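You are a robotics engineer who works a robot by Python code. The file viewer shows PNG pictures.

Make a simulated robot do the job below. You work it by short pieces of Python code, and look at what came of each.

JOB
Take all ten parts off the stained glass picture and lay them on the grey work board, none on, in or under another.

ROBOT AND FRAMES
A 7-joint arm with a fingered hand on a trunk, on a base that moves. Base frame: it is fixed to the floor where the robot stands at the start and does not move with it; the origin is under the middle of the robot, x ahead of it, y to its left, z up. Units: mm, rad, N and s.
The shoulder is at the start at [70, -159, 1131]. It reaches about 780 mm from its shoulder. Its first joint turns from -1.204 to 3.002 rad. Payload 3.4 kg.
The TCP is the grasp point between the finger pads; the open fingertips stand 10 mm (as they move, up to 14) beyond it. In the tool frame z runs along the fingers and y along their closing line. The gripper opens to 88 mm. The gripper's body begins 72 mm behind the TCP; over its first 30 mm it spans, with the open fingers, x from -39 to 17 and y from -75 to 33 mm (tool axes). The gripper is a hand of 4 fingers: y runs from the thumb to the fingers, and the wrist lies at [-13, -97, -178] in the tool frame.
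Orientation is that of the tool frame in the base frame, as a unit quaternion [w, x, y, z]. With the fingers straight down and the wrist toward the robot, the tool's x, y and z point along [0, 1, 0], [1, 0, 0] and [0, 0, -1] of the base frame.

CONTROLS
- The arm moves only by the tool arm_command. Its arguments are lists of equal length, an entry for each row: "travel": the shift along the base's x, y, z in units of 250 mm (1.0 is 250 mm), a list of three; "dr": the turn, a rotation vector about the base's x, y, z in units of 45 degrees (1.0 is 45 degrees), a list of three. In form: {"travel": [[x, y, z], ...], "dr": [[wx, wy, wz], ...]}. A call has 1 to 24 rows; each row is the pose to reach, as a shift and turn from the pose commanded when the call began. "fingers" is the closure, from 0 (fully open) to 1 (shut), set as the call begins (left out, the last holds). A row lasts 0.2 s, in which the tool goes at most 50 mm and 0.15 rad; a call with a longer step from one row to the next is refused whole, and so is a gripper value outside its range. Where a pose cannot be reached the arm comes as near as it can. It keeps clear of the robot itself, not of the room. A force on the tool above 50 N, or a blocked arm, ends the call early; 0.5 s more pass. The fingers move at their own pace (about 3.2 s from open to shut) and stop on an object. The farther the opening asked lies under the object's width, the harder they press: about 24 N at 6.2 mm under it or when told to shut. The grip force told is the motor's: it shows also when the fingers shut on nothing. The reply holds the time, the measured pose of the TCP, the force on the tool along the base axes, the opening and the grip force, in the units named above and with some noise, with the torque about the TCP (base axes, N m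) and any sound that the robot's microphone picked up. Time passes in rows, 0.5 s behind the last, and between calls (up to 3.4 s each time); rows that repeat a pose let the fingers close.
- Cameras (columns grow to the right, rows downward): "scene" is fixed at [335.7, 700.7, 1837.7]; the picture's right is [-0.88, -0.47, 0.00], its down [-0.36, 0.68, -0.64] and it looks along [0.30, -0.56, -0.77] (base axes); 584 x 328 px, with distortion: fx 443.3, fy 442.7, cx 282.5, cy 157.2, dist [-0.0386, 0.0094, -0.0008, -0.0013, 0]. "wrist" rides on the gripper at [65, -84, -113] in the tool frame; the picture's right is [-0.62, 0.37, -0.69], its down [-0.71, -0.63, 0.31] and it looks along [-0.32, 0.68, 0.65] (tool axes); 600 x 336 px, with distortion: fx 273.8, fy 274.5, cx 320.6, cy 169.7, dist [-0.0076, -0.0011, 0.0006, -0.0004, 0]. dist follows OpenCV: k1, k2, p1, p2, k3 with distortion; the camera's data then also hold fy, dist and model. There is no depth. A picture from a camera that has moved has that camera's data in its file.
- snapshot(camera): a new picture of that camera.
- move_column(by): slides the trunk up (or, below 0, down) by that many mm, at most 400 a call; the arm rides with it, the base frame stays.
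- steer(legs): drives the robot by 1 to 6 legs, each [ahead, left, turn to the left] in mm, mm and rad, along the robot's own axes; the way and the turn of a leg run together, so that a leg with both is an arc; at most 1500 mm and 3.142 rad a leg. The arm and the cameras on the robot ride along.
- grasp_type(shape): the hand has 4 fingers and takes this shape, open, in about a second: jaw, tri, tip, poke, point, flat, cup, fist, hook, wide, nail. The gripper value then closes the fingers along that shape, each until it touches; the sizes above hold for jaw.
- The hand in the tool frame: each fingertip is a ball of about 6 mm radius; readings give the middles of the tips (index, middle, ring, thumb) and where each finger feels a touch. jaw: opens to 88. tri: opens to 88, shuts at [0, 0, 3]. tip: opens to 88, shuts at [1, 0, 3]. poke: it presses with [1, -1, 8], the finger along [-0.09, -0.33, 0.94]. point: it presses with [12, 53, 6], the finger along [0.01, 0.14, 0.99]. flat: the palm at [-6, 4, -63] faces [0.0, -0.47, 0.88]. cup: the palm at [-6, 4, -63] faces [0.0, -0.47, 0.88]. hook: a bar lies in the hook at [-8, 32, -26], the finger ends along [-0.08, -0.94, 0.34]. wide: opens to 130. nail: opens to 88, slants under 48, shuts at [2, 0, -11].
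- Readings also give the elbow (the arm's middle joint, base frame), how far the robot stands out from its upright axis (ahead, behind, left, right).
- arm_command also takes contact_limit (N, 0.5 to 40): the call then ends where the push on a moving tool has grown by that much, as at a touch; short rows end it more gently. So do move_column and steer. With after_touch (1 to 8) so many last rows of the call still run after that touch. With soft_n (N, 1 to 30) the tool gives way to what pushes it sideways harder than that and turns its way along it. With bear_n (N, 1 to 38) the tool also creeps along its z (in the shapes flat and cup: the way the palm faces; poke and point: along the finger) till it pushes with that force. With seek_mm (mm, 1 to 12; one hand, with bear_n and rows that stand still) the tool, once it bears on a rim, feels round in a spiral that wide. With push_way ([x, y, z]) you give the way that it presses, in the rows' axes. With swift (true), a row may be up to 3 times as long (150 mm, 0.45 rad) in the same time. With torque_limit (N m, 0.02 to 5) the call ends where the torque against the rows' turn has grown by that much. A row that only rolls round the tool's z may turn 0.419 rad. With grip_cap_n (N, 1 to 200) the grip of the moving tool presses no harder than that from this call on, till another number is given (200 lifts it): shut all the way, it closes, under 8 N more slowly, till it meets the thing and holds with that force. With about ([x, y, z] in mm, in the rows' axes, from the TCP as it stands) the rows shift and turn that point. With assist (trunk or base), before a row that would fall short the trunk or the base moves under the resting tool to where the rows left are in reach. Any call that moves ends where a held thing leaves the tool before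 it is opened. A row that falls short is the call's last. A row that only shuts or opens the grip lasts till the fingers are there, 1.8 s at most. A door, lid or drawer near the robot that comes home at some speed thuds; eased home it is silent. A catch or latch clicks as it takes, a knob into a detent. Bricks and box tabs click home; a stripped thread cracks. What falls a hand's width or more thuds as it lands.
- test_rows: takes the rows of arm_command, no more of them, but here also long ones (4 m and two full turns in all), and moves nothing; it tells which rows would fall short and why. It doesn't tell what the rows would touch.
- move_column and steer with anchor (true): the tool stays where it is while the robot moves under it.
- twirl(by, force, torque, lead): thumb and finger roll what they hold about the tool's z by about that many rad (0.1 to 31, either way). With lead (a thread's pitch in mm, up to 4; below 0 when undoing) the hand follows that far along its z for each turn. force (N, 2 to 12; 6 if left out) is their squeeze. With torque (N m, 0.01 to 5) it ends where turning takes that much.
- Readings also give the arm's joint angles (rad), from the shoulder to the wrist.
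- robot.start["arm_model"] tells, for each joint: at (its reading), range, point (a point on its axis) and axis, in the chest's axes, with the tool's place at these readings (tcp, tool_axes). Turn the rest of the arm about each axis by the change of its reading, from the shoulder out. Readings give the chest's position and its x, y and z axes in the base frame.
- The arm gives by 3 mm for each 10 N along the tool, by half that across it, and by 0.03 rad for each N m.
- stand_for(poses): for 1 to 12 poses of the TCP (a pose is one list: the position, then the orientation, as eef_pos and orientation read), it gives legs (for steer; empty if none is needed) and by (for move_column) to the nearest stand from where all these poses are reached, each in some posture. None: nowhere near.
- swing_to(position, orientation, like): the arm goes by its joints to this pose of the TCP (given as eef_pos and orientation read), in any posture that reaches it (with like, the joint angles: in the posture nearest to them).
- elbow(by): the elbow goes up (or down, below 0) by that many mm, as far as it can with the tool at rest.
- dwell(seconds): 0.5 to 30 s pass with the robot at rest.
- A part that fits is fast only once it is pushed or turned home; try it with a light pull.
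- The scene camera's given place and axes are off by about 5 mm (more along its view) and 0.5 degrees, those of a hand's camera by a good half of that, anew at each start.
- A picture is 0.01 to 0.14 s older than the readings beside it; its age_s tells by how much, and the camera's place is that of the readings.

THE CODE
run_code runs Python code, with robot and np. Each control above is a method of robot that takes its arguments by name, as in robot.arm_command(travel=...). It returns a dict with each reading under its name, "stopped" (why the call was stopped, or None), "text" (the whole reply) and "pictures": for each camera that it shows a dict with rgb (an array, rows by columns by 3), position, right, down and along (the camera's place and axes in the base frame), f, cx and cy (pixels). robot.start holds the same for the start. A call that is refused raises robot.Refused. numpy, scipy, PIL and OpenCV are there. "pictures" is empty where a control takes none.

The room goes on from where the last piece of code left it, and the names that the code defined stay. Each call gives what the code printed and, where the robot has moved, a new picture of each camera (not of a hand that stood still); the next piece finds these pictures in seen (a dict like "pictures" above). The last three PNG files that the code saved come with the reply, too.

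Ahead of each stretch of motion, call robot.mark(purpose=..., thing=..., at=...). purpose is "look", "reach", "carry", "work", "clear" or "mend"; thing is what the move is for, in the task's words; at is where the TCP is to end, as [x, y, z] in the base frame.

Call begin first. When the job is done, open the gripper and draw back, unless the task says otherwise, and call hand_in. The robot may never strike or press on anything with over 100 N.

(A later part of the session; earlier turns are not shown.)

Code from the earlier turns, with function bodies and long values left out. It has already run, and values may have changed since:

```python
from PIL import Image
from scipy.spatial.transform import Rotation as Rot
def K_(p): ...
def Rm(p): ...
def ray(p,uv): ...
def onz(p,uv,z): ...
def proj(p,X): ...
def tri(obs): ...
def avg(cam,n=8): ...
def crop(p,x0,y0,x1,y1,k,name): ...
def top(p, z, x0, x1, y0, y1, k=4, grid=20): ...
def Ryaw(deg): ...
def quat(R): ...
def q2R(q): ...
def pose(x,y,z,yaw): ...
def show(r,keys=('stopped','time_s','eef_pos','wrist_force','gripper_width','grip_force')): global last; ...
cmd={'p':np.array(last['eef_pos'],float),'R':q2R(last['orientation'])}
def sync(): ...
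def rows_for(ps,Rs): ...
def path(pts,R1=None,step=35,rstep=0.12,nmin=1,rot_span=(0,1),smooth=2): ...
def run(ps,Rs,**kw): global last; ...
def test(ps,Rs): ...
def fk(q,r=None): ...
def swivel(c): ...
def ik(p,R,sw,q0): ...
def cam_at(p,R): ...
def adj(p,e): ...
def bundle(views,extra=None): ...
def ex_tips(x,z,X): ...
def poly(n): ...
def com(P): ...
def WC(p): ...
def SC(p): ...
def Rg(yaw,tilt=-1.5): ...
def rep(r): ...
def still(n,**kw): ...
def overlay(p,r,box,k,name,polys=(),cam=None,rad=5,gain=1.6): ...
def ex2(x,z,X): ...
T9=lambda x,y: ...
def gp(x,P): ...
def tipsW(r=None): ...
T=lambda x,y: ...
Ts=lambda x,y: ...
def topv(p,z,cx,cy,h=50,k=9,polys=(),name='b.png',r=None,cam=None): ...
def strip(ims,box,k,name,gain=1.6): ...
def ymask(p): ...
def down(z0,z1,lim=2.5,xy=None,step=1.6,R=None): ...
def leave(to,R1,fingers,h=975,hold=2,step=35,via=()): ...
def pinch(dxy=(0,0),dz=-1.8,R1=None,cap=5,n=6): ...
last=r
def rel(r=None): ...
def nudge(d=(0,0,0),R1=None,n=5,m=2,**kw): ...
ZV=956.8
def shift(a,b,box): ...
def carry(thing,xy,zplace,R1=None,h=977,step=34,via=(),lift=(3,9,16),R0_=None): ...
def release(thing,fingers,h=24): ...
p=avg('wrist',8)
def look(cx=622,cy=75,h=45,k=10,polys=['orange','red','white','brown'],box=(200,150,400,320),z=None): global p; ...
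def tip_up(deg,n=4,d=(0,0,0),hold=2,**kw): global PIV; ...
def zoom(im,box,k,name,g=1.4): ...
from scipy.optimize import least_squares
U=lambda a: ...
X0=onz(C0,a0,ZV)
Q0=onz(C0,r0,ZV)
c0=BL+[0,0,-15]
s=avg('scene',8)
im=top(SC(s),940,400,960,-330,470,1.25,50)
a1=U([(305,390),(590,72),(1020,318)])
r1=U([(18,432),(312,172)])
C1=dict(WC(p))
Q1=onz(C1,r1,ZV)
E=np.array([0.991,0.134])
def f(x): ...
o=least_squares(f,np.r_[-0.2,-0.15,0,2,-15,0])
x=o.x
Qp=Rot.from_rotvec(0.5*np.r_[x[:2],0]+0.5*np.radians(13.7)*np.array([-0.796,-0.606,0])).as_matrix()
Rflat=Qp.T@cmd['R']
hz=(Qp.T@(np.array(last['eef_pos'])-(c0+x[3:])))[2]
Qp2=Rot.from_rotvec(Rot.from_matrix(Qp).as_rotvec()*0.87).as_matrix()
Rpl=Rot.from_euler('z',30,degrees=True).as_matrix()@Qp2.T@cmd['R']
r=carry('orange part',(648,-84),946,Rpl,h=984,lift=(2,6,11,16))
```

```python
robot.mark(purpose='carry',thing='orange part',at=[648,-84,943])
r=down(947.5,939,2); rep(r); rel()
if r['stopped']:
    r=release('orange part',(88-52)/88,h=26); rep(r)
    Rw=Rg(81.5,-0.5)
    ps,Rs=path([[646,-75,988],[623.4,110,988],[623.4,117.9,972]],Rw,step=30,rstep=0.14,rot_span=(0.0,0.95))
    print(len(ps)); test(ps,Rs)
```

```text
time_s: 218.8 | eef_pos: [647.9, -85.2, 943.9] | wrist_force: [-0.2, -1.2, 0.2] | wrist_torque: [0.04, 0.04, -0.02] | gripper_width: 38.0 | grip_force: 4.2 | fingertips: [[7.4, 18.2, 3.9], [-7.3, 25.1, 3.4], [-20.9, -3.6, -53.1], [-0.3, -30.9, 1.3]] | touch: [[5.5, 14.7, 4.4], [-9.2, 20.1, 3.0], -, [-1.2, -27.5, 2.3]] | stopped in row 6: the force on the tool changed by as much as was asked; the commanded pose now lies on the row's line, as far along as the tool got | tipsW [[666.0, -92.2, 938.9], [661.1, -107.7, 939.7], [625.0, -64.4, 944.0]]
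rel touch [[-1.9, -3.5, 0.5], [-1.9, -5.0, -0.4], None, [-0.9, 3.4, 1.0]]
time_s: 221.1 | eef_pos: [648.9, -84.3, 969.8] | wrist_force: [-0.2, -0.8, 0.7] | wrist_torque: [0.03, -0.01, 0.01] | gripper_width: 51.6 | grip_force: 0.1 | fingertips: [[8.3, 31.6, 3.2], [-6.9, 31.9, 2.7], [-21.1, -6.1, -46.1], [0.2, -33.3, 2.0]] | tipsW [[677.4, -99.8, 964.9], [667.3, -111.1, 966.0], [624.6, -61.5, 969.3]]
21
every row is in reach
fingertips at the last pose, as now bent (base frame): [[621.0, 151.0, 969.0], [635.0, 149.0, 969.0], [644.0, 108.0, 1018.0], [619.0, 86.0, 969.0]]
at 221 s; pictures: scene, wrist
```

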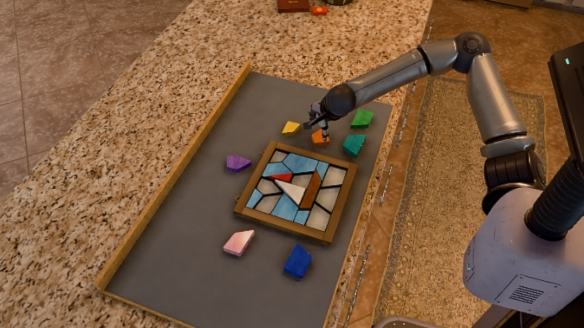

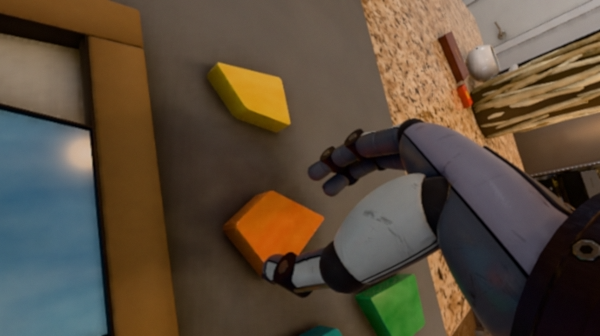

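```python
robot.mark(purpose='reach',thing='white part',at=[623.4,117.9,958])
r=run(ps,Rs,fingers=(88-44)/88); rep(r)
look(cx=628,cy=118,h=60,k=8,polys=['red','white','brown'])
```

```text
time_s: 225.7 | eef_pos: [623.0, 119.5, 972.1] | wrist_force: [-0.2, -0.2, -0.1] | wrist_torque: [-0.01, 0.01, -0.01] | gripper_width: 44.1 | grip_force: 0.1 | fingertips: [[8.6, 27.9, 2.7], [-7.2, 28.3, 2.8], [-20.9, -6.1, -46.4], [0.2, -28.6, 2.5]] | tipsW [[618.5, 148.4, 969.9], [634.2, 146.5, 969.8], [618.6, 91.3, 969.1]]
at 226 s; pictures: scene, wrist, b.png, a.png
```

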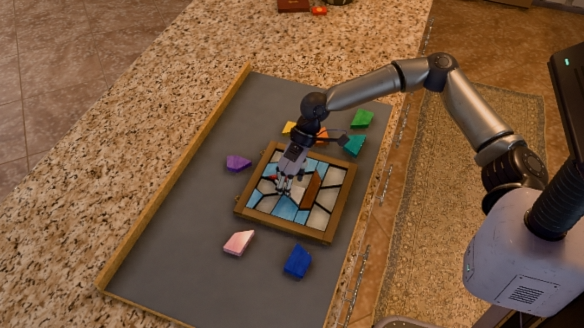

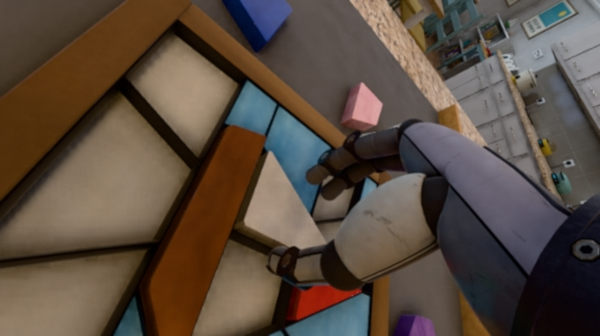

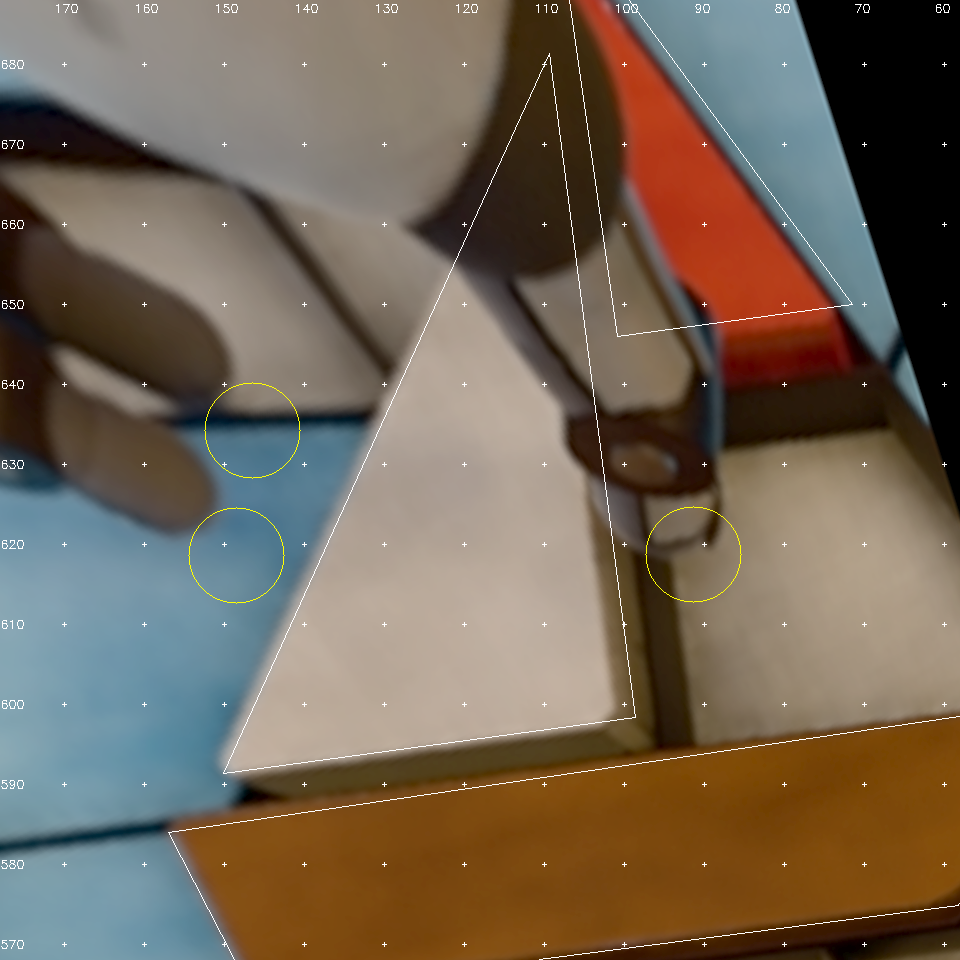

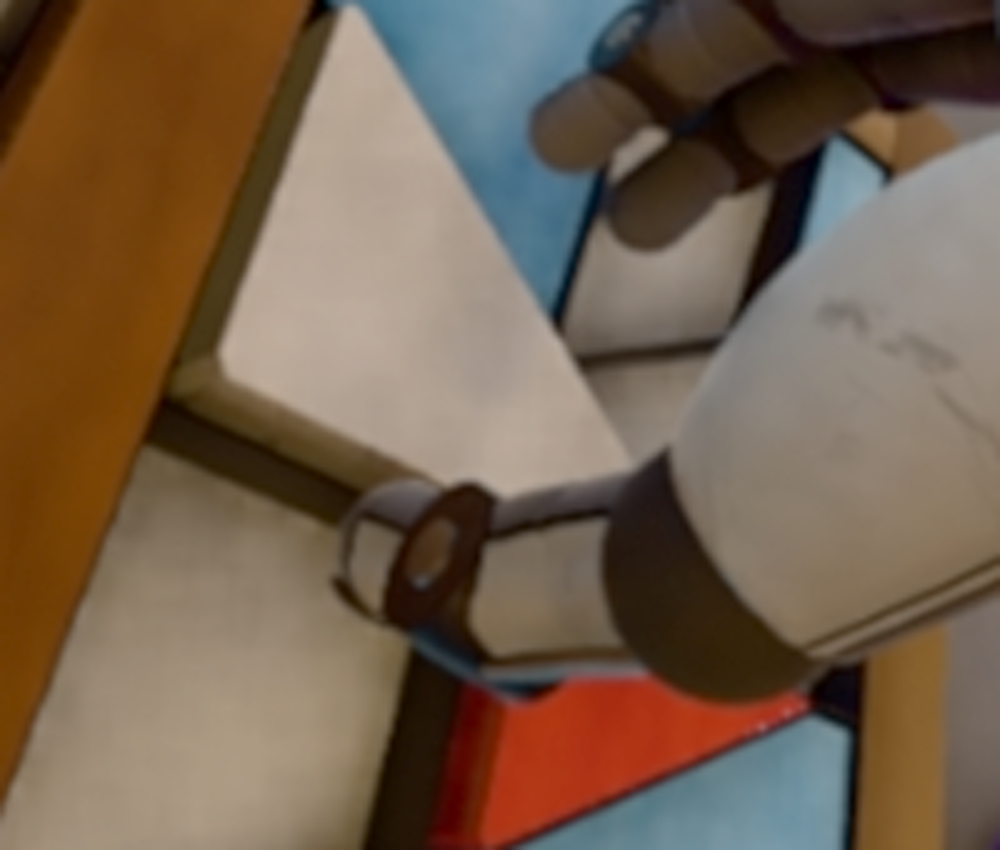

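```python
r=down(961.5,952,2.5,xy=(cmd['p'][0]+0.5,cmd['p'][1]+0.5)); rep(r); rel()
if r['stopped'] and r['eef_pos'][2]<960:
    r=pinch(dz=-0.4,cap=4.5); rep(r); rel()
look(cx=628,cy=118,h=60,k=8,polys=['red','white','brown'])
```

```text
time_s: 227.9 | eef_pos: [623.4, 118.3, 957.1] | wrist_force: [0.2, 0.0, 1.3] | wrist_torque: [0.06, -0.03, -0.01] | gripper_width: 43.7 | grip_force: 0.0 | fingertips: [[6.6, 28.0, 2.8], [-7.9, 27.7, 3.7], [-20.9, -6.1, -46.4], [0.2, -28.6, 2.5]] | touch: [-, [-11.3, 26.9, 9.3], -, -] | stopped in row 8: the force on the tool changed by as much as was asked; the commanded pose now lies on the row's line, as far along as the tool got | tipsW [[621.1, 147.0, 954.9], [635.4, 144.6, 953.9], [618.9, 90.1, 954.0]]
rel touch [None, [-3.4, -0.8, 5.6], None, None]
time_s: 230.1 | eef_pos: [624.3, 120.0, 958.2] | wrist_force: [1.2, 2.8, 2.3] | mean force: [0.98, 2.42, 1.56] | wrist_torque: [0.06, 0.01, 0.01] | gripper_width: 29.6 | grip_force: 4.8 | fingertips: [[7.4, 21.8, 2.8], [-6.4, 19.2, 3.0], [-20.5, -5.5, -52.6], [0.5, -20.8, 1.9]] | touch: [[8.1, 18.9, 4.6], [-5.3, 16.8, 8.9], -, [2.0, -16.8, 2.7]] | tipsW [[620.2, 142.7, 955.9], [633.5, 138.1, 955.6], [620.7, 99.6, 955.9]]
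rel touch [[0.7, -2.9, 1.8], [1.1, -2.4, 5.9], None, [1.5, 4.0, 0.8]]
at 230 s; pictures: scene, wrist, b.png, a.png
```

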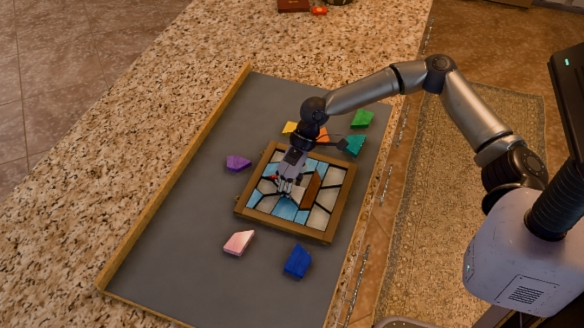

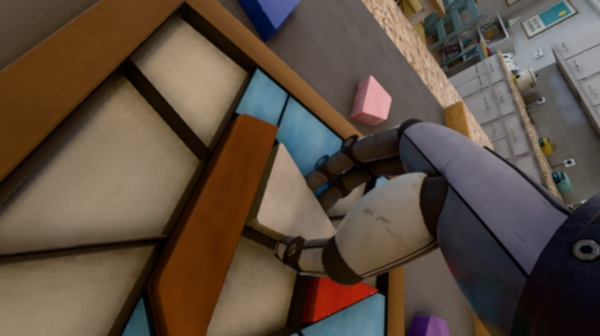

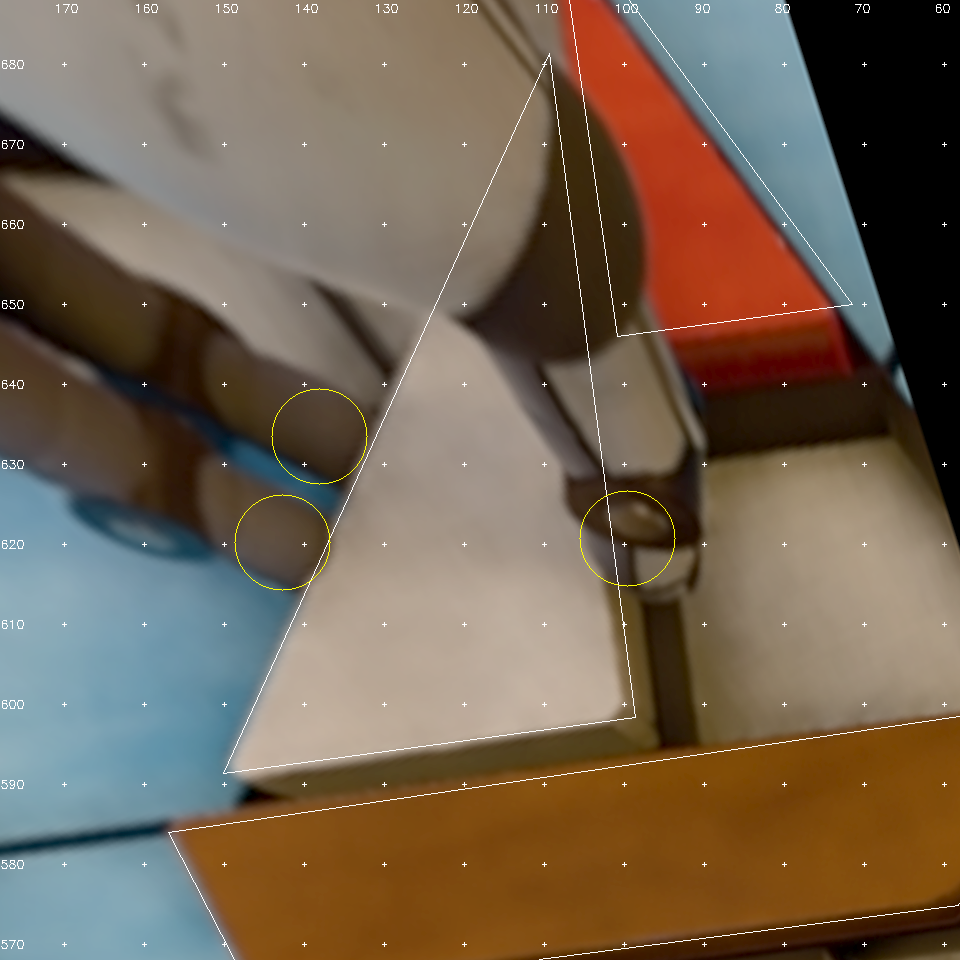

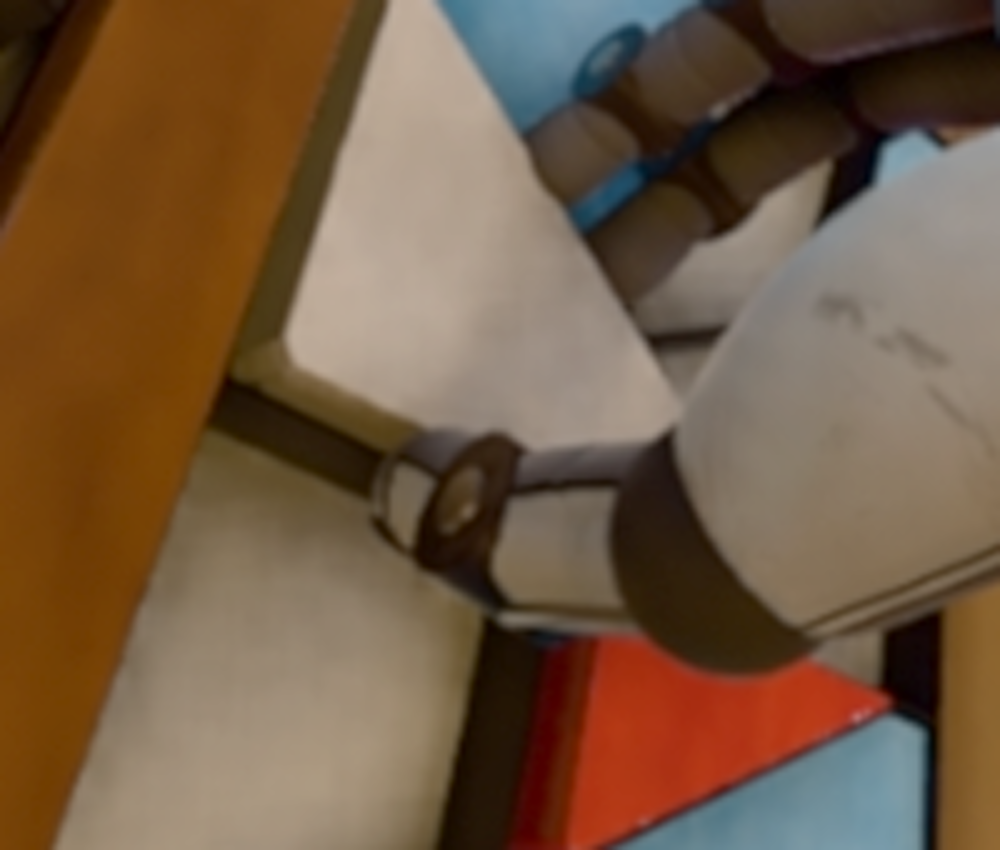

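```python
robot.mark(purpose='carry',thing='white part',at=[602,300,949])
r=nudge((0.5,1.0,3.0),n=4,m=2); rep(r); rel(); print(cmd['p'])
look(cx=628,cy=118,h=60,k=8,polys=['red','white','brown'])
```

```text
time_s: 231.5 | eef_pos: [625.3, 120.3, 959.7] | wrist_force: [-0.3, 0.1, -1.6] | mean force: [-0.03, 0.15, -0.65] | wrist_torque: [-0.02, -0.01, 0.0] | gripper_width: 27.9 | grip_force: 2.8 | fingertips: [[7.4, 21.8, 2.8], [-6.8, 18.0, 2.4], [-20.5, -5.5, -52.6], [-0.4, -21.6, 2.7]] | touch: [[8.2, 16.7, 3.5], [-5.6, 13.0, 2.8], -, [2.4, -17.0, 3.8]] | tipsW [[621.2, 143.0, 957.3], [634.7, 137.1, 957.6], [622.5, 98.9, 956.6]]
rel touch [[0.8, -5.1, 0.7], [1.2, -5.0, 0.4], None, [2.8, 4.6, 1.1]]
[623.9 119.3 959.7]
at 232 s; pictures: scene, wrist, b.png, a.png
```

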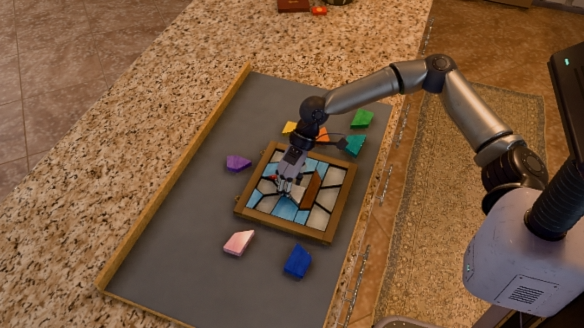

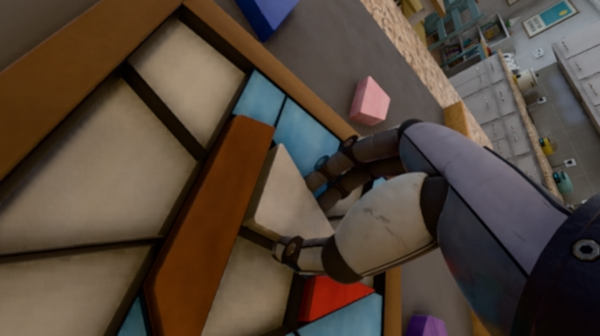

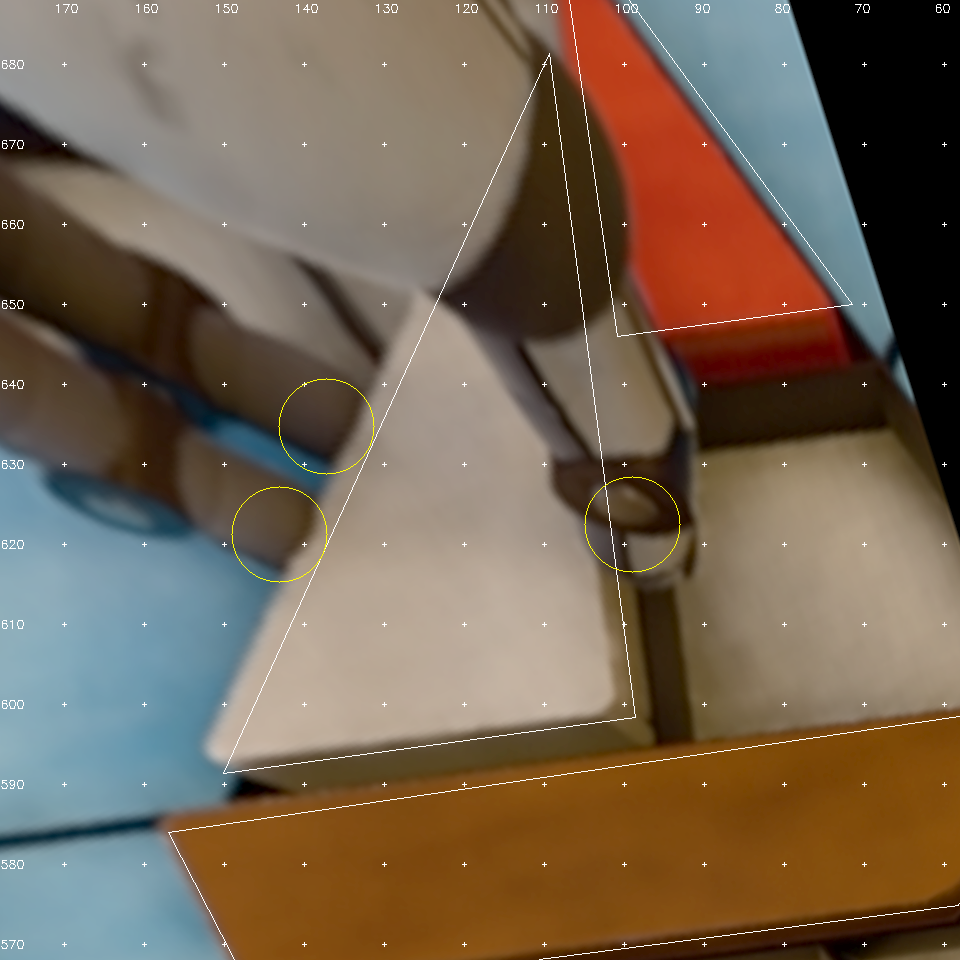

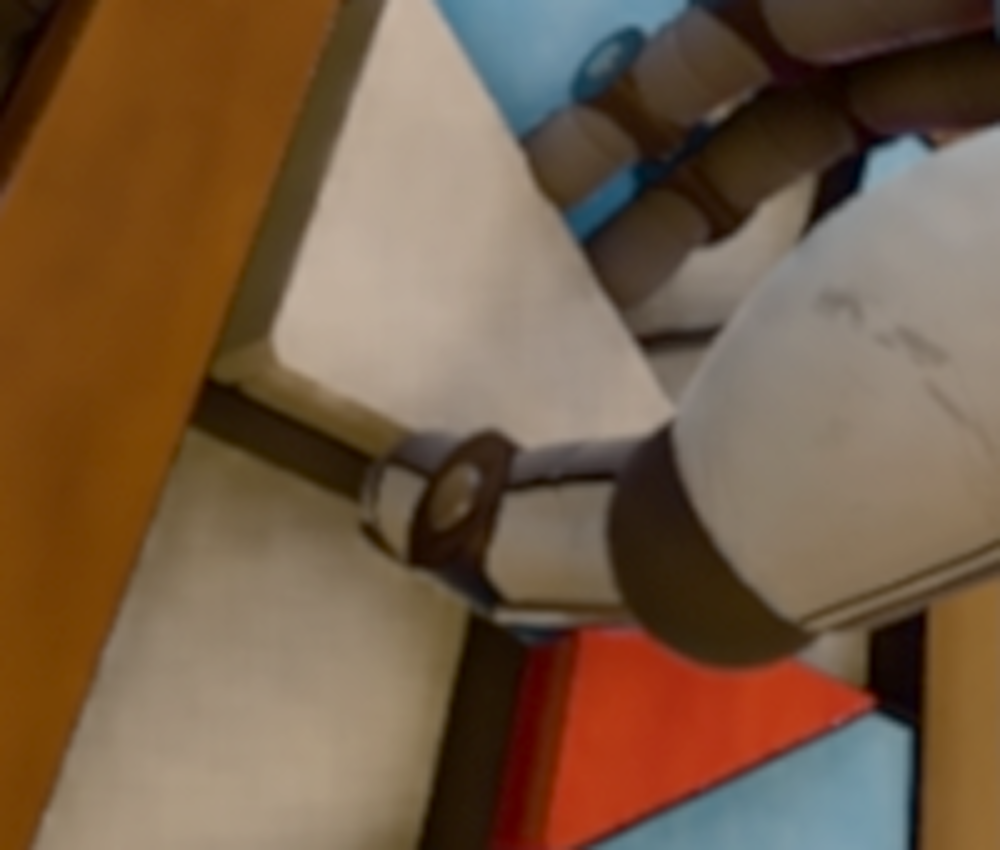

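```python
Rpl=Rg(8,-0.5)
test(*path([[624,119,980],[603,305,978],[603,305,950]],Rpl))
r=carry('white part',(603,305),951,Rpl,h=982,lift=(2,5,9,13,17)); rep(r); rel()
look(cx=603,cy=295,h=80,k=6,polys=[],z=954)
```

```text
every row is in reach
fingertips at the last pose, as now bent (base frame): [[625.0, 316.0, 947.0], [623.0, 301.0, 947.0], [601.0, 284.0, 1002.0], [582.0, 303.0, 947.0]]
time_s: 236.9 | eef_pos: [603.3, 305.9, 955.6] | wrist_force: [-0.2, 0.6, -1.3] | wrist_torque: [-0.02, -0.01, 0.0] | gripper_width: 28.6 | grip_force: 4.3 | fingertips: [[8.3, 21.1, 2.7], [-6.3, 17.6, 4.1], [-21.1, -4.7, -53.2], [0.4, -22.1, 2.4]] | touch: [[9.0, 17.2, 2.5], [-6.4, 13.0, 3.2], -, [1.1, -17.3, 1.5]] | tipsW [[623.1, 317.0, 953.3], [621.7, 302.1, 951.8], [581.4, 303.3, 952.8]]
rel touch [[0.7, -3.9, -0.2], [-0.1, -4.6, -0.9], None, [0.7, 4.8, -0.9]]
at 237 s; pictures: scene, wrist, b.png, a.png
```

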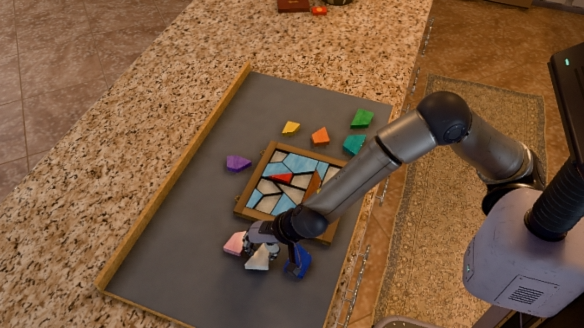

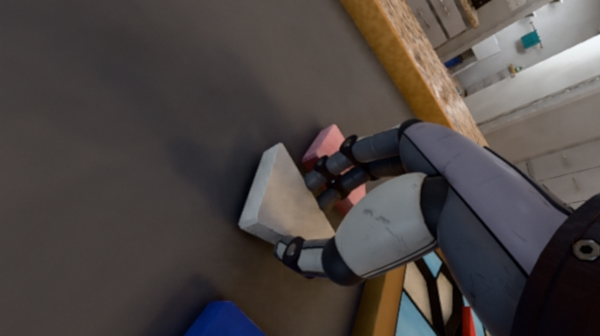

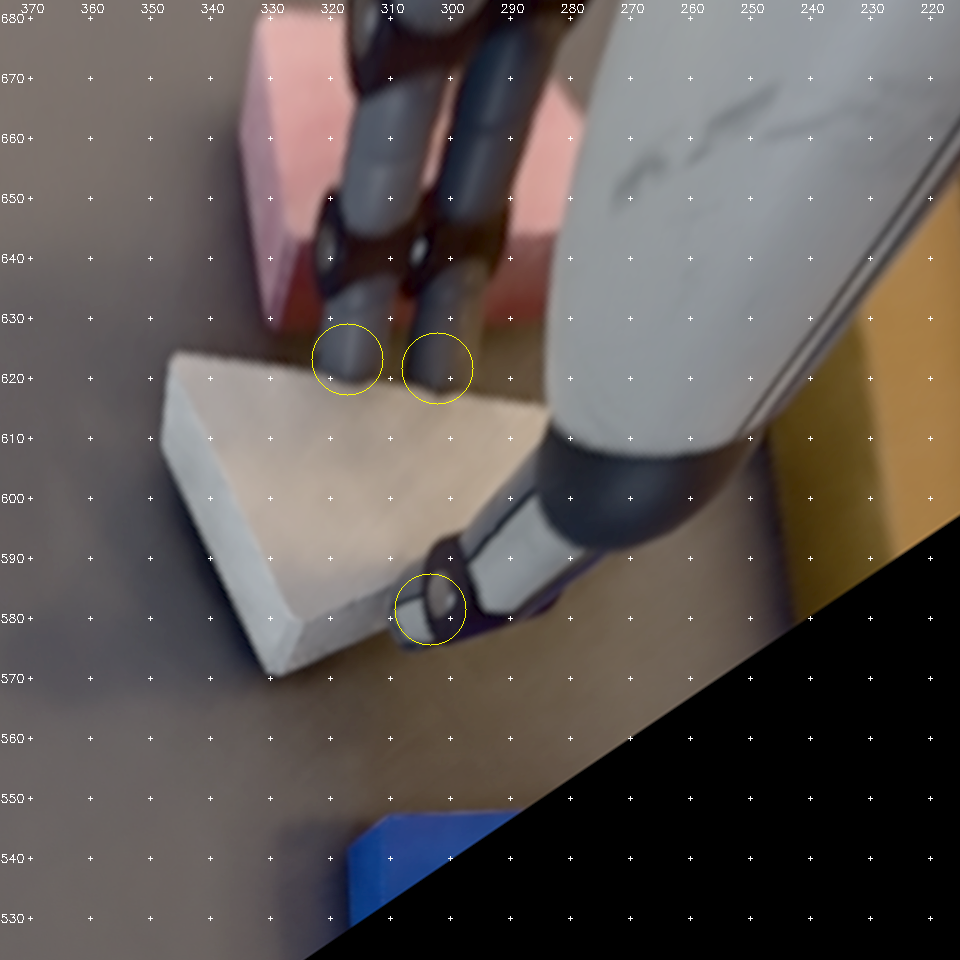

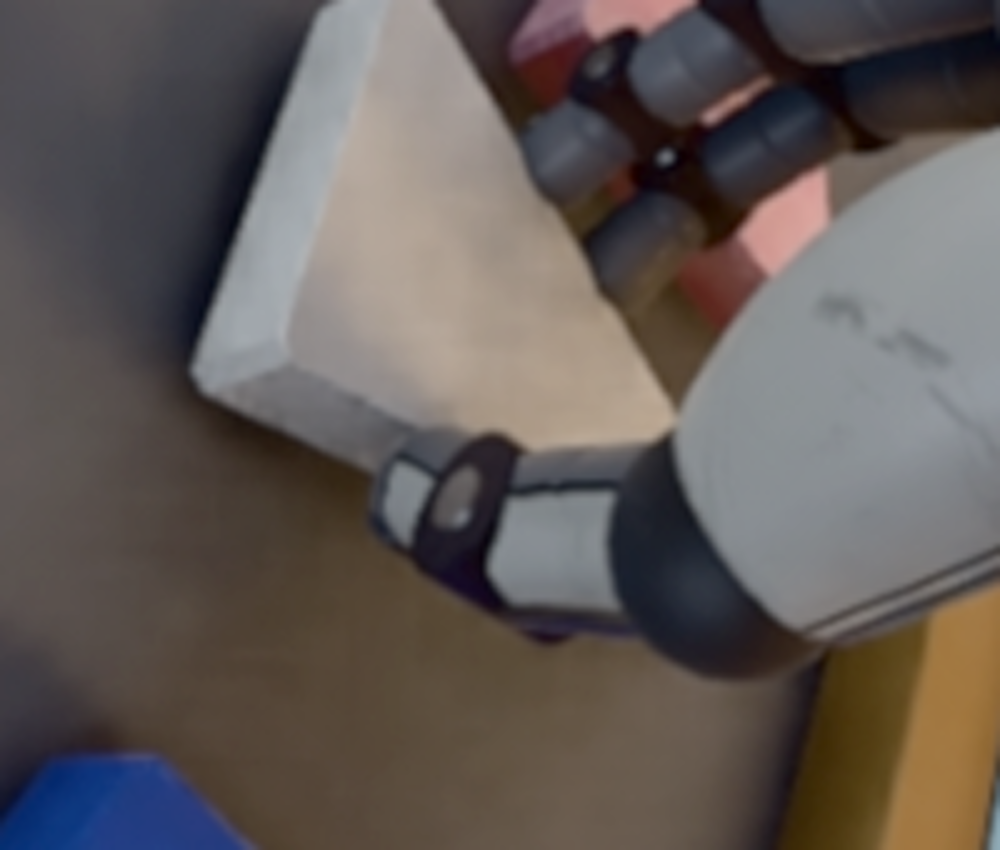

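```python
r=down(953,944,2); rep(r); rel()
if r['stopped']:
    r=release('white part',(88-41)/88,h=22); rep(r)
    Rb=Rg(8,-2.5)
    ps,Rs=path([[602,296,984],[582.4,102,984],[582.4,94.6,971]],Rb,step=36)
    robot.mark(purpose='reach',thing='brown part',at=[582.4,94.6,957])
    r=run(ps,Rs,fingers=(88-35)/88); rep(r)
    look(cx=590,cy=95,h=75,k=6,polys=['red','brown'])
```

```text
time_s: 238.5 | eef_pos: [603.8, 305.2, 950.2] | wrist_force: [0.0, 1.0, 1.0] | wrist_torque: [0.01, -0.08, 0.03] | gripper_width: 28.6 | grip_force: 4.1 | fingertips: [[8.3, 21.1, 2.7], [-7.2, 17.9, 2.6], [-21.1, -4.7, -53.2], [0.4, -22.1, 2.4]] | touch: [[7.9, 17.4, 2.7], [-6.2, 13.2, 3.1], -, [0.7, -17.6, 1.6]] | stopped in row 6: the force on the tool changed by as much as was asked; the commanded pose now lies on the row's line, as far along as the tool got | tipsW [[623.6, 316.3, 947.9], [622.6, 300.5, 947.9], [581.9, 302.6, 947.4]]
rel touch [[-0.4, -3.7, 0.0], [1.0, -4.7, 0.5], None, [0.3, 4.5, -0.8]]
time_s: 240.9 | eef_pos: [604.2, 304.4, 971.7] | wrist_force: [-0.6, 0.3, -0.4] | wrist_torque: [0.03, -0.01, 0.01] | gripper_width: 40.3 | grip_force: 0.1 | fingertips: [[7.9, 26.4, 4.3], [-7.3, 26.4, 4.6], [-21.3, -6.1, -46.8], [-0.3, -27.2, 1.9]] | tipsW [[629.3, 315.9, 967.9], [631.4, 300.8, 967.5], [577.3, 300.4, 969.3]]
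time_s: 243.0 | eef_pos: [582.7, 93.8, 970.8] | wrist_force: [-0.2, -0.2, -0.2] | wrist_torque: [-0.03, 0.05, 0.01] | gripper_width: 35.8 | grip_force: 0.1 | fingertips: [[7.1, 23.7, 3.5], [-7.0, 23.1, 3.4], [-21.3, -6.1, -46.8], [0.1, -24.2, 2.2]] | tipsW [[605.4, 104.0, 968.5], [606.7, 90.0, 968.5], [558.8, 90.7, 967.4]]
at 243 s; pictures: scene, wrist, b.png, a.png
```

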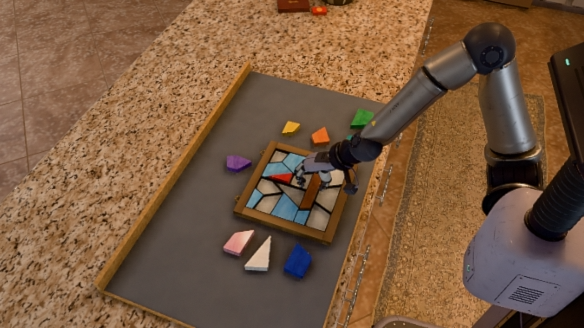

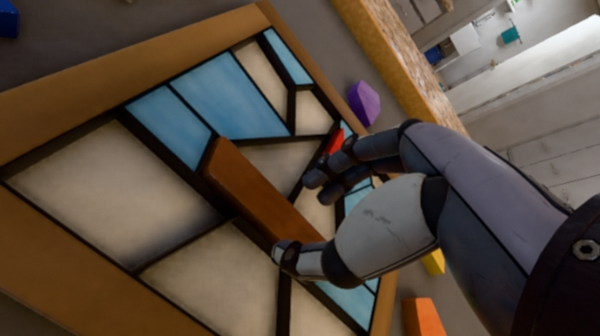

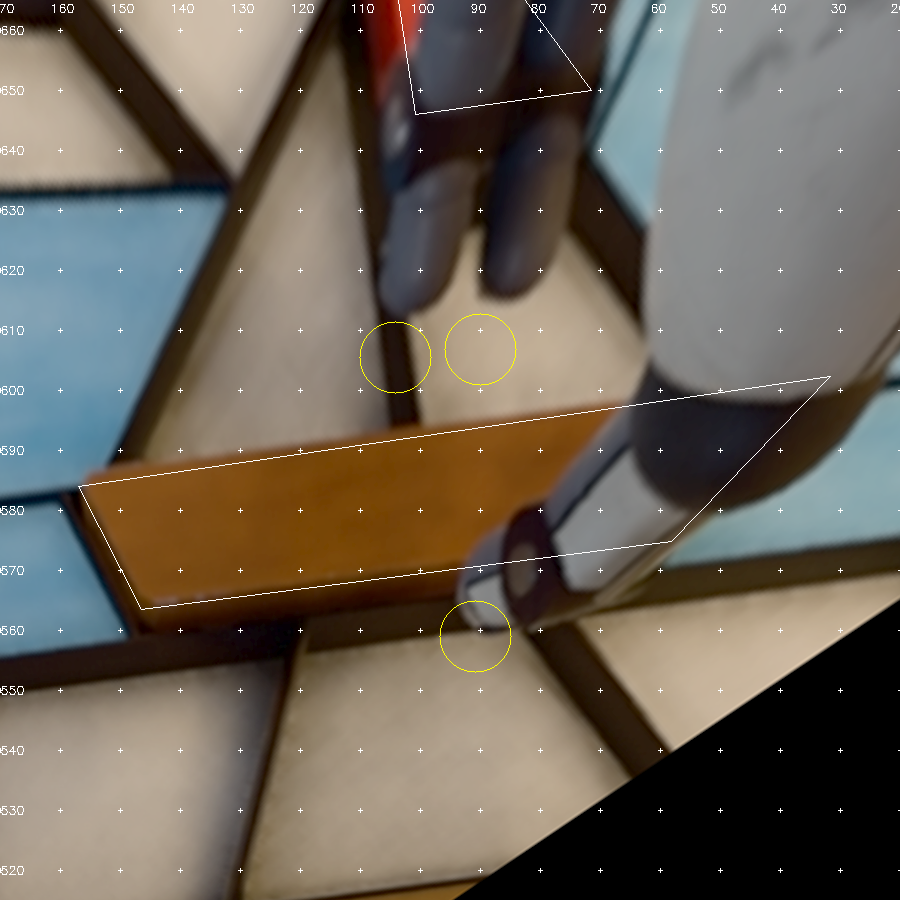

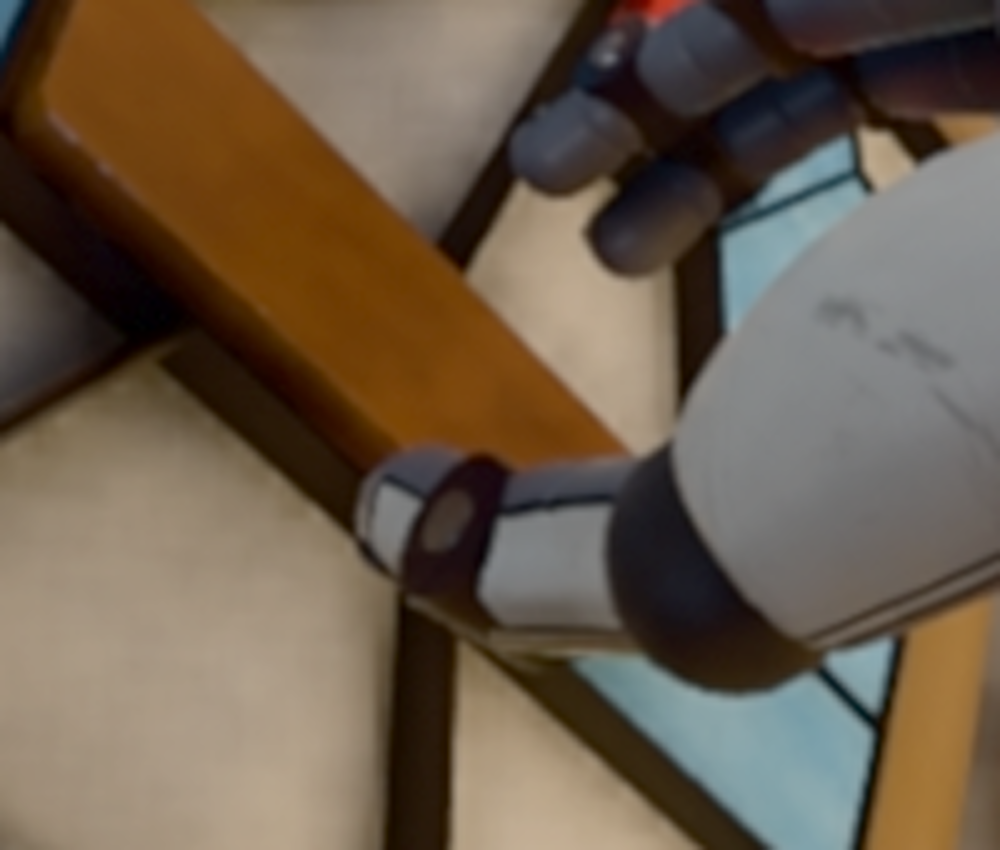

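```python
r=down(961,957.7,2.5,xy=(cmd['p'][0]+0.8,cmd['p'][1]+1.8)); rep(r); rel()
if r['eef_pos'][2]<960:
    r=pinch(dz=-0.2,cap=4.5); rep(r); rel()
look(cx=590,cy=95,h=75,k=6,polys=['red','brown'])
```

```text
time_s: 244.9 | eef_pos: [583.6, 97.3, 956.9] | wrist_force: [-0.5, 0.2, 0.4] | wrist_torque: [0.02, 0.01, -0.01] | gripper_width: 35.8 | grip_force: 0.1 | fingertips: [[7.1, 23.7, 3.5], [-7.0, 23.1, 3.4], [-21.3, -6.1, -46.8], [0.1, -24.2, 2.2]] | tipsW [[606.3, 107.5, 954.7], [607.6, 93.4, 954.7], [559.7, 94.2, 953.4]]
rel touch None
time_s: 246.9 | eef_pos: [583.3, 97.7, 955.9] | wrist_force: [1.9, 0.4, 2.0] | mean force: [1.22, -0.2, 1.22] | wrist_torque: [0.01, -0.02, -0.06] | gripper_width: 22.6 | grip_force: 4.1 | fingertips: [[7.2, 14.6, 2.8], [-7.3, 15.4, 3.4], [-20.9, -4.7, -53.1], [0.8, -18.8, 1.5]] | touch: [[6.6, 10.7, 3.7], [-5.5, 11.4, 7.0], -, [-1.0, -15.4, 3.1]] | tipsW [[596.9, 106.8, 953.9], [599.7, 92.5, 953.3], [564.7, 96.0, 953.4]]
rel touch [[-0.6, -3.9, 0.9], [1.8, -4.0, 3.6], None, [-1.8, 3.4, 1.6]]
at 247 s; pictures: scene, wrist, b.png, a.png
```

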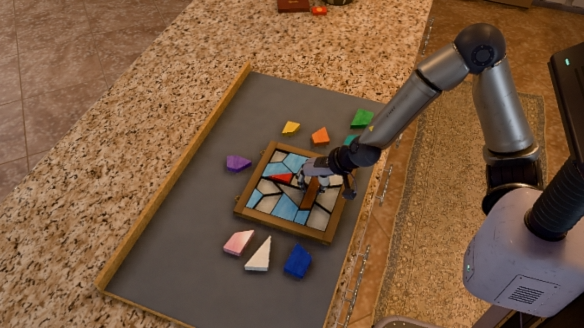

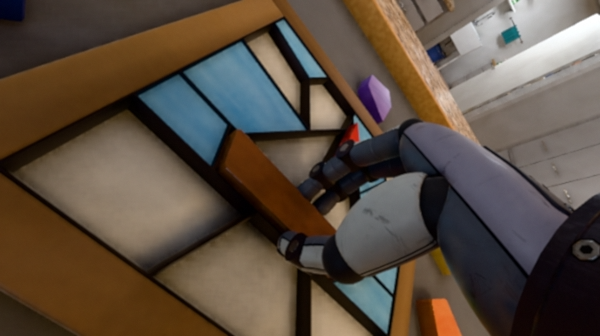

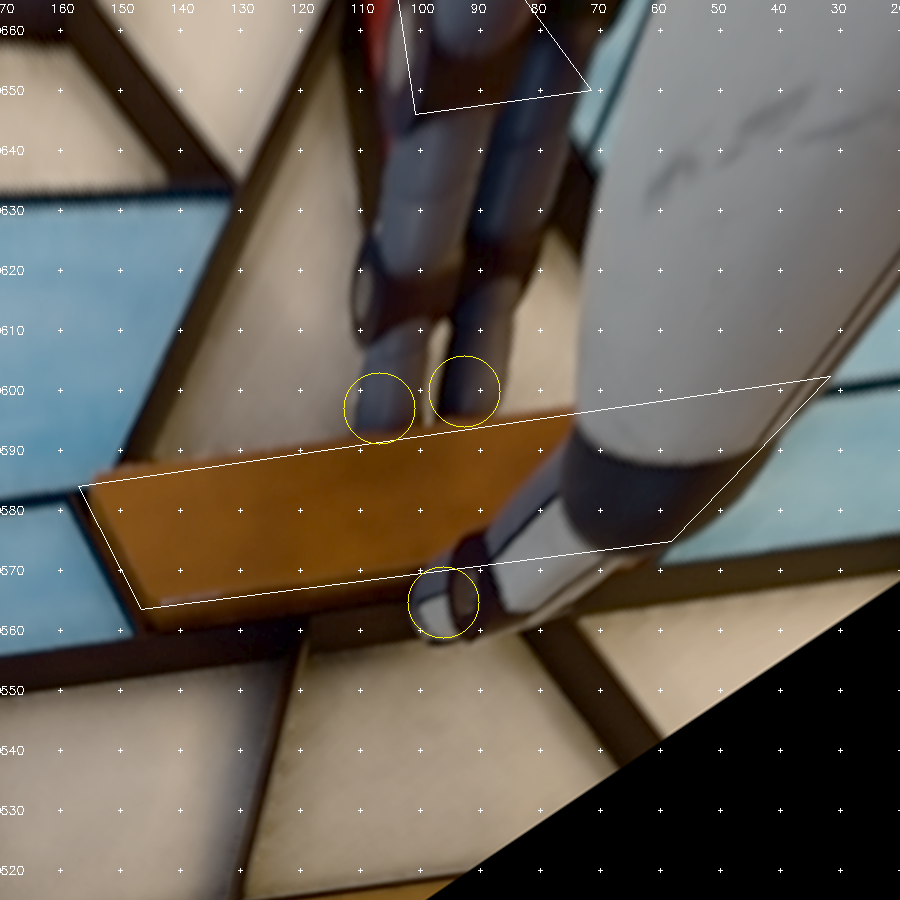

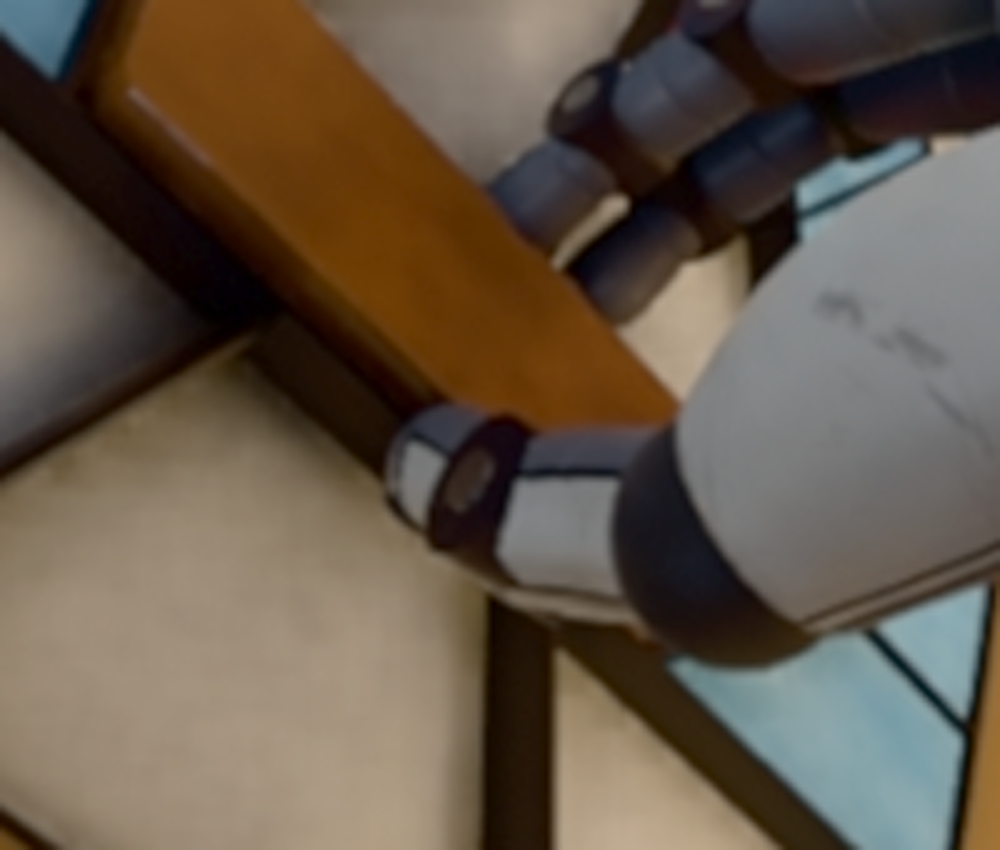

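```python
robot.mark(purpose='carry',thing='brown part',at=[700,-180,947])
r=nudge((0.4,0.0,3.0),n=4,m=2); rep(r); rel(); print(cmd['p'])
look(cx=590,cy=95,h=75,k=6,polys=['red','brown'])
s=avg('scene',8)
im=top(SC(s),946,400,960,-330,470,1.25,50); Image.fromarray((255*(im/255.)**(1/1.3)).astype(np.uint8)).save('c.png')
```

```text
time_s: 247.9 | eef_pos: [583.0, 96.9, 958.3] | wrist_force: [0.7, 0.3, -0.1] | mean force: [-0.17, 0.18, -0.92] | wrist_torque: [0.03, -0.03, -0.01] | gripper_width: 22.1 | grip_force: 4.7 | fingertips: [[7.2, 14.6, 2.8], [-7.6, 14.2, 2.9], [-20.9, -4.7, -53.1], [0.8, -18.8, 1.5]] | touch: [[6.5, 9.7, 2.4], [-7.0, 8.9, 2.4], -, [0.1, -13.8, 1.9]] | tipsW [[596.6, 106.0, 956.3], [598.2, 91.3, 956.1], [564.4, 95.2, 955.8]]
rel touch [[-0.7, -4.9, -0.4], [0.6, -5.3, -0.5], None, [-0.7, 5.0, 0.4]]
[583.6  96.4 960.6]
at 248 s; pictures: scene, wrist, b.png, a.png, c.png
```

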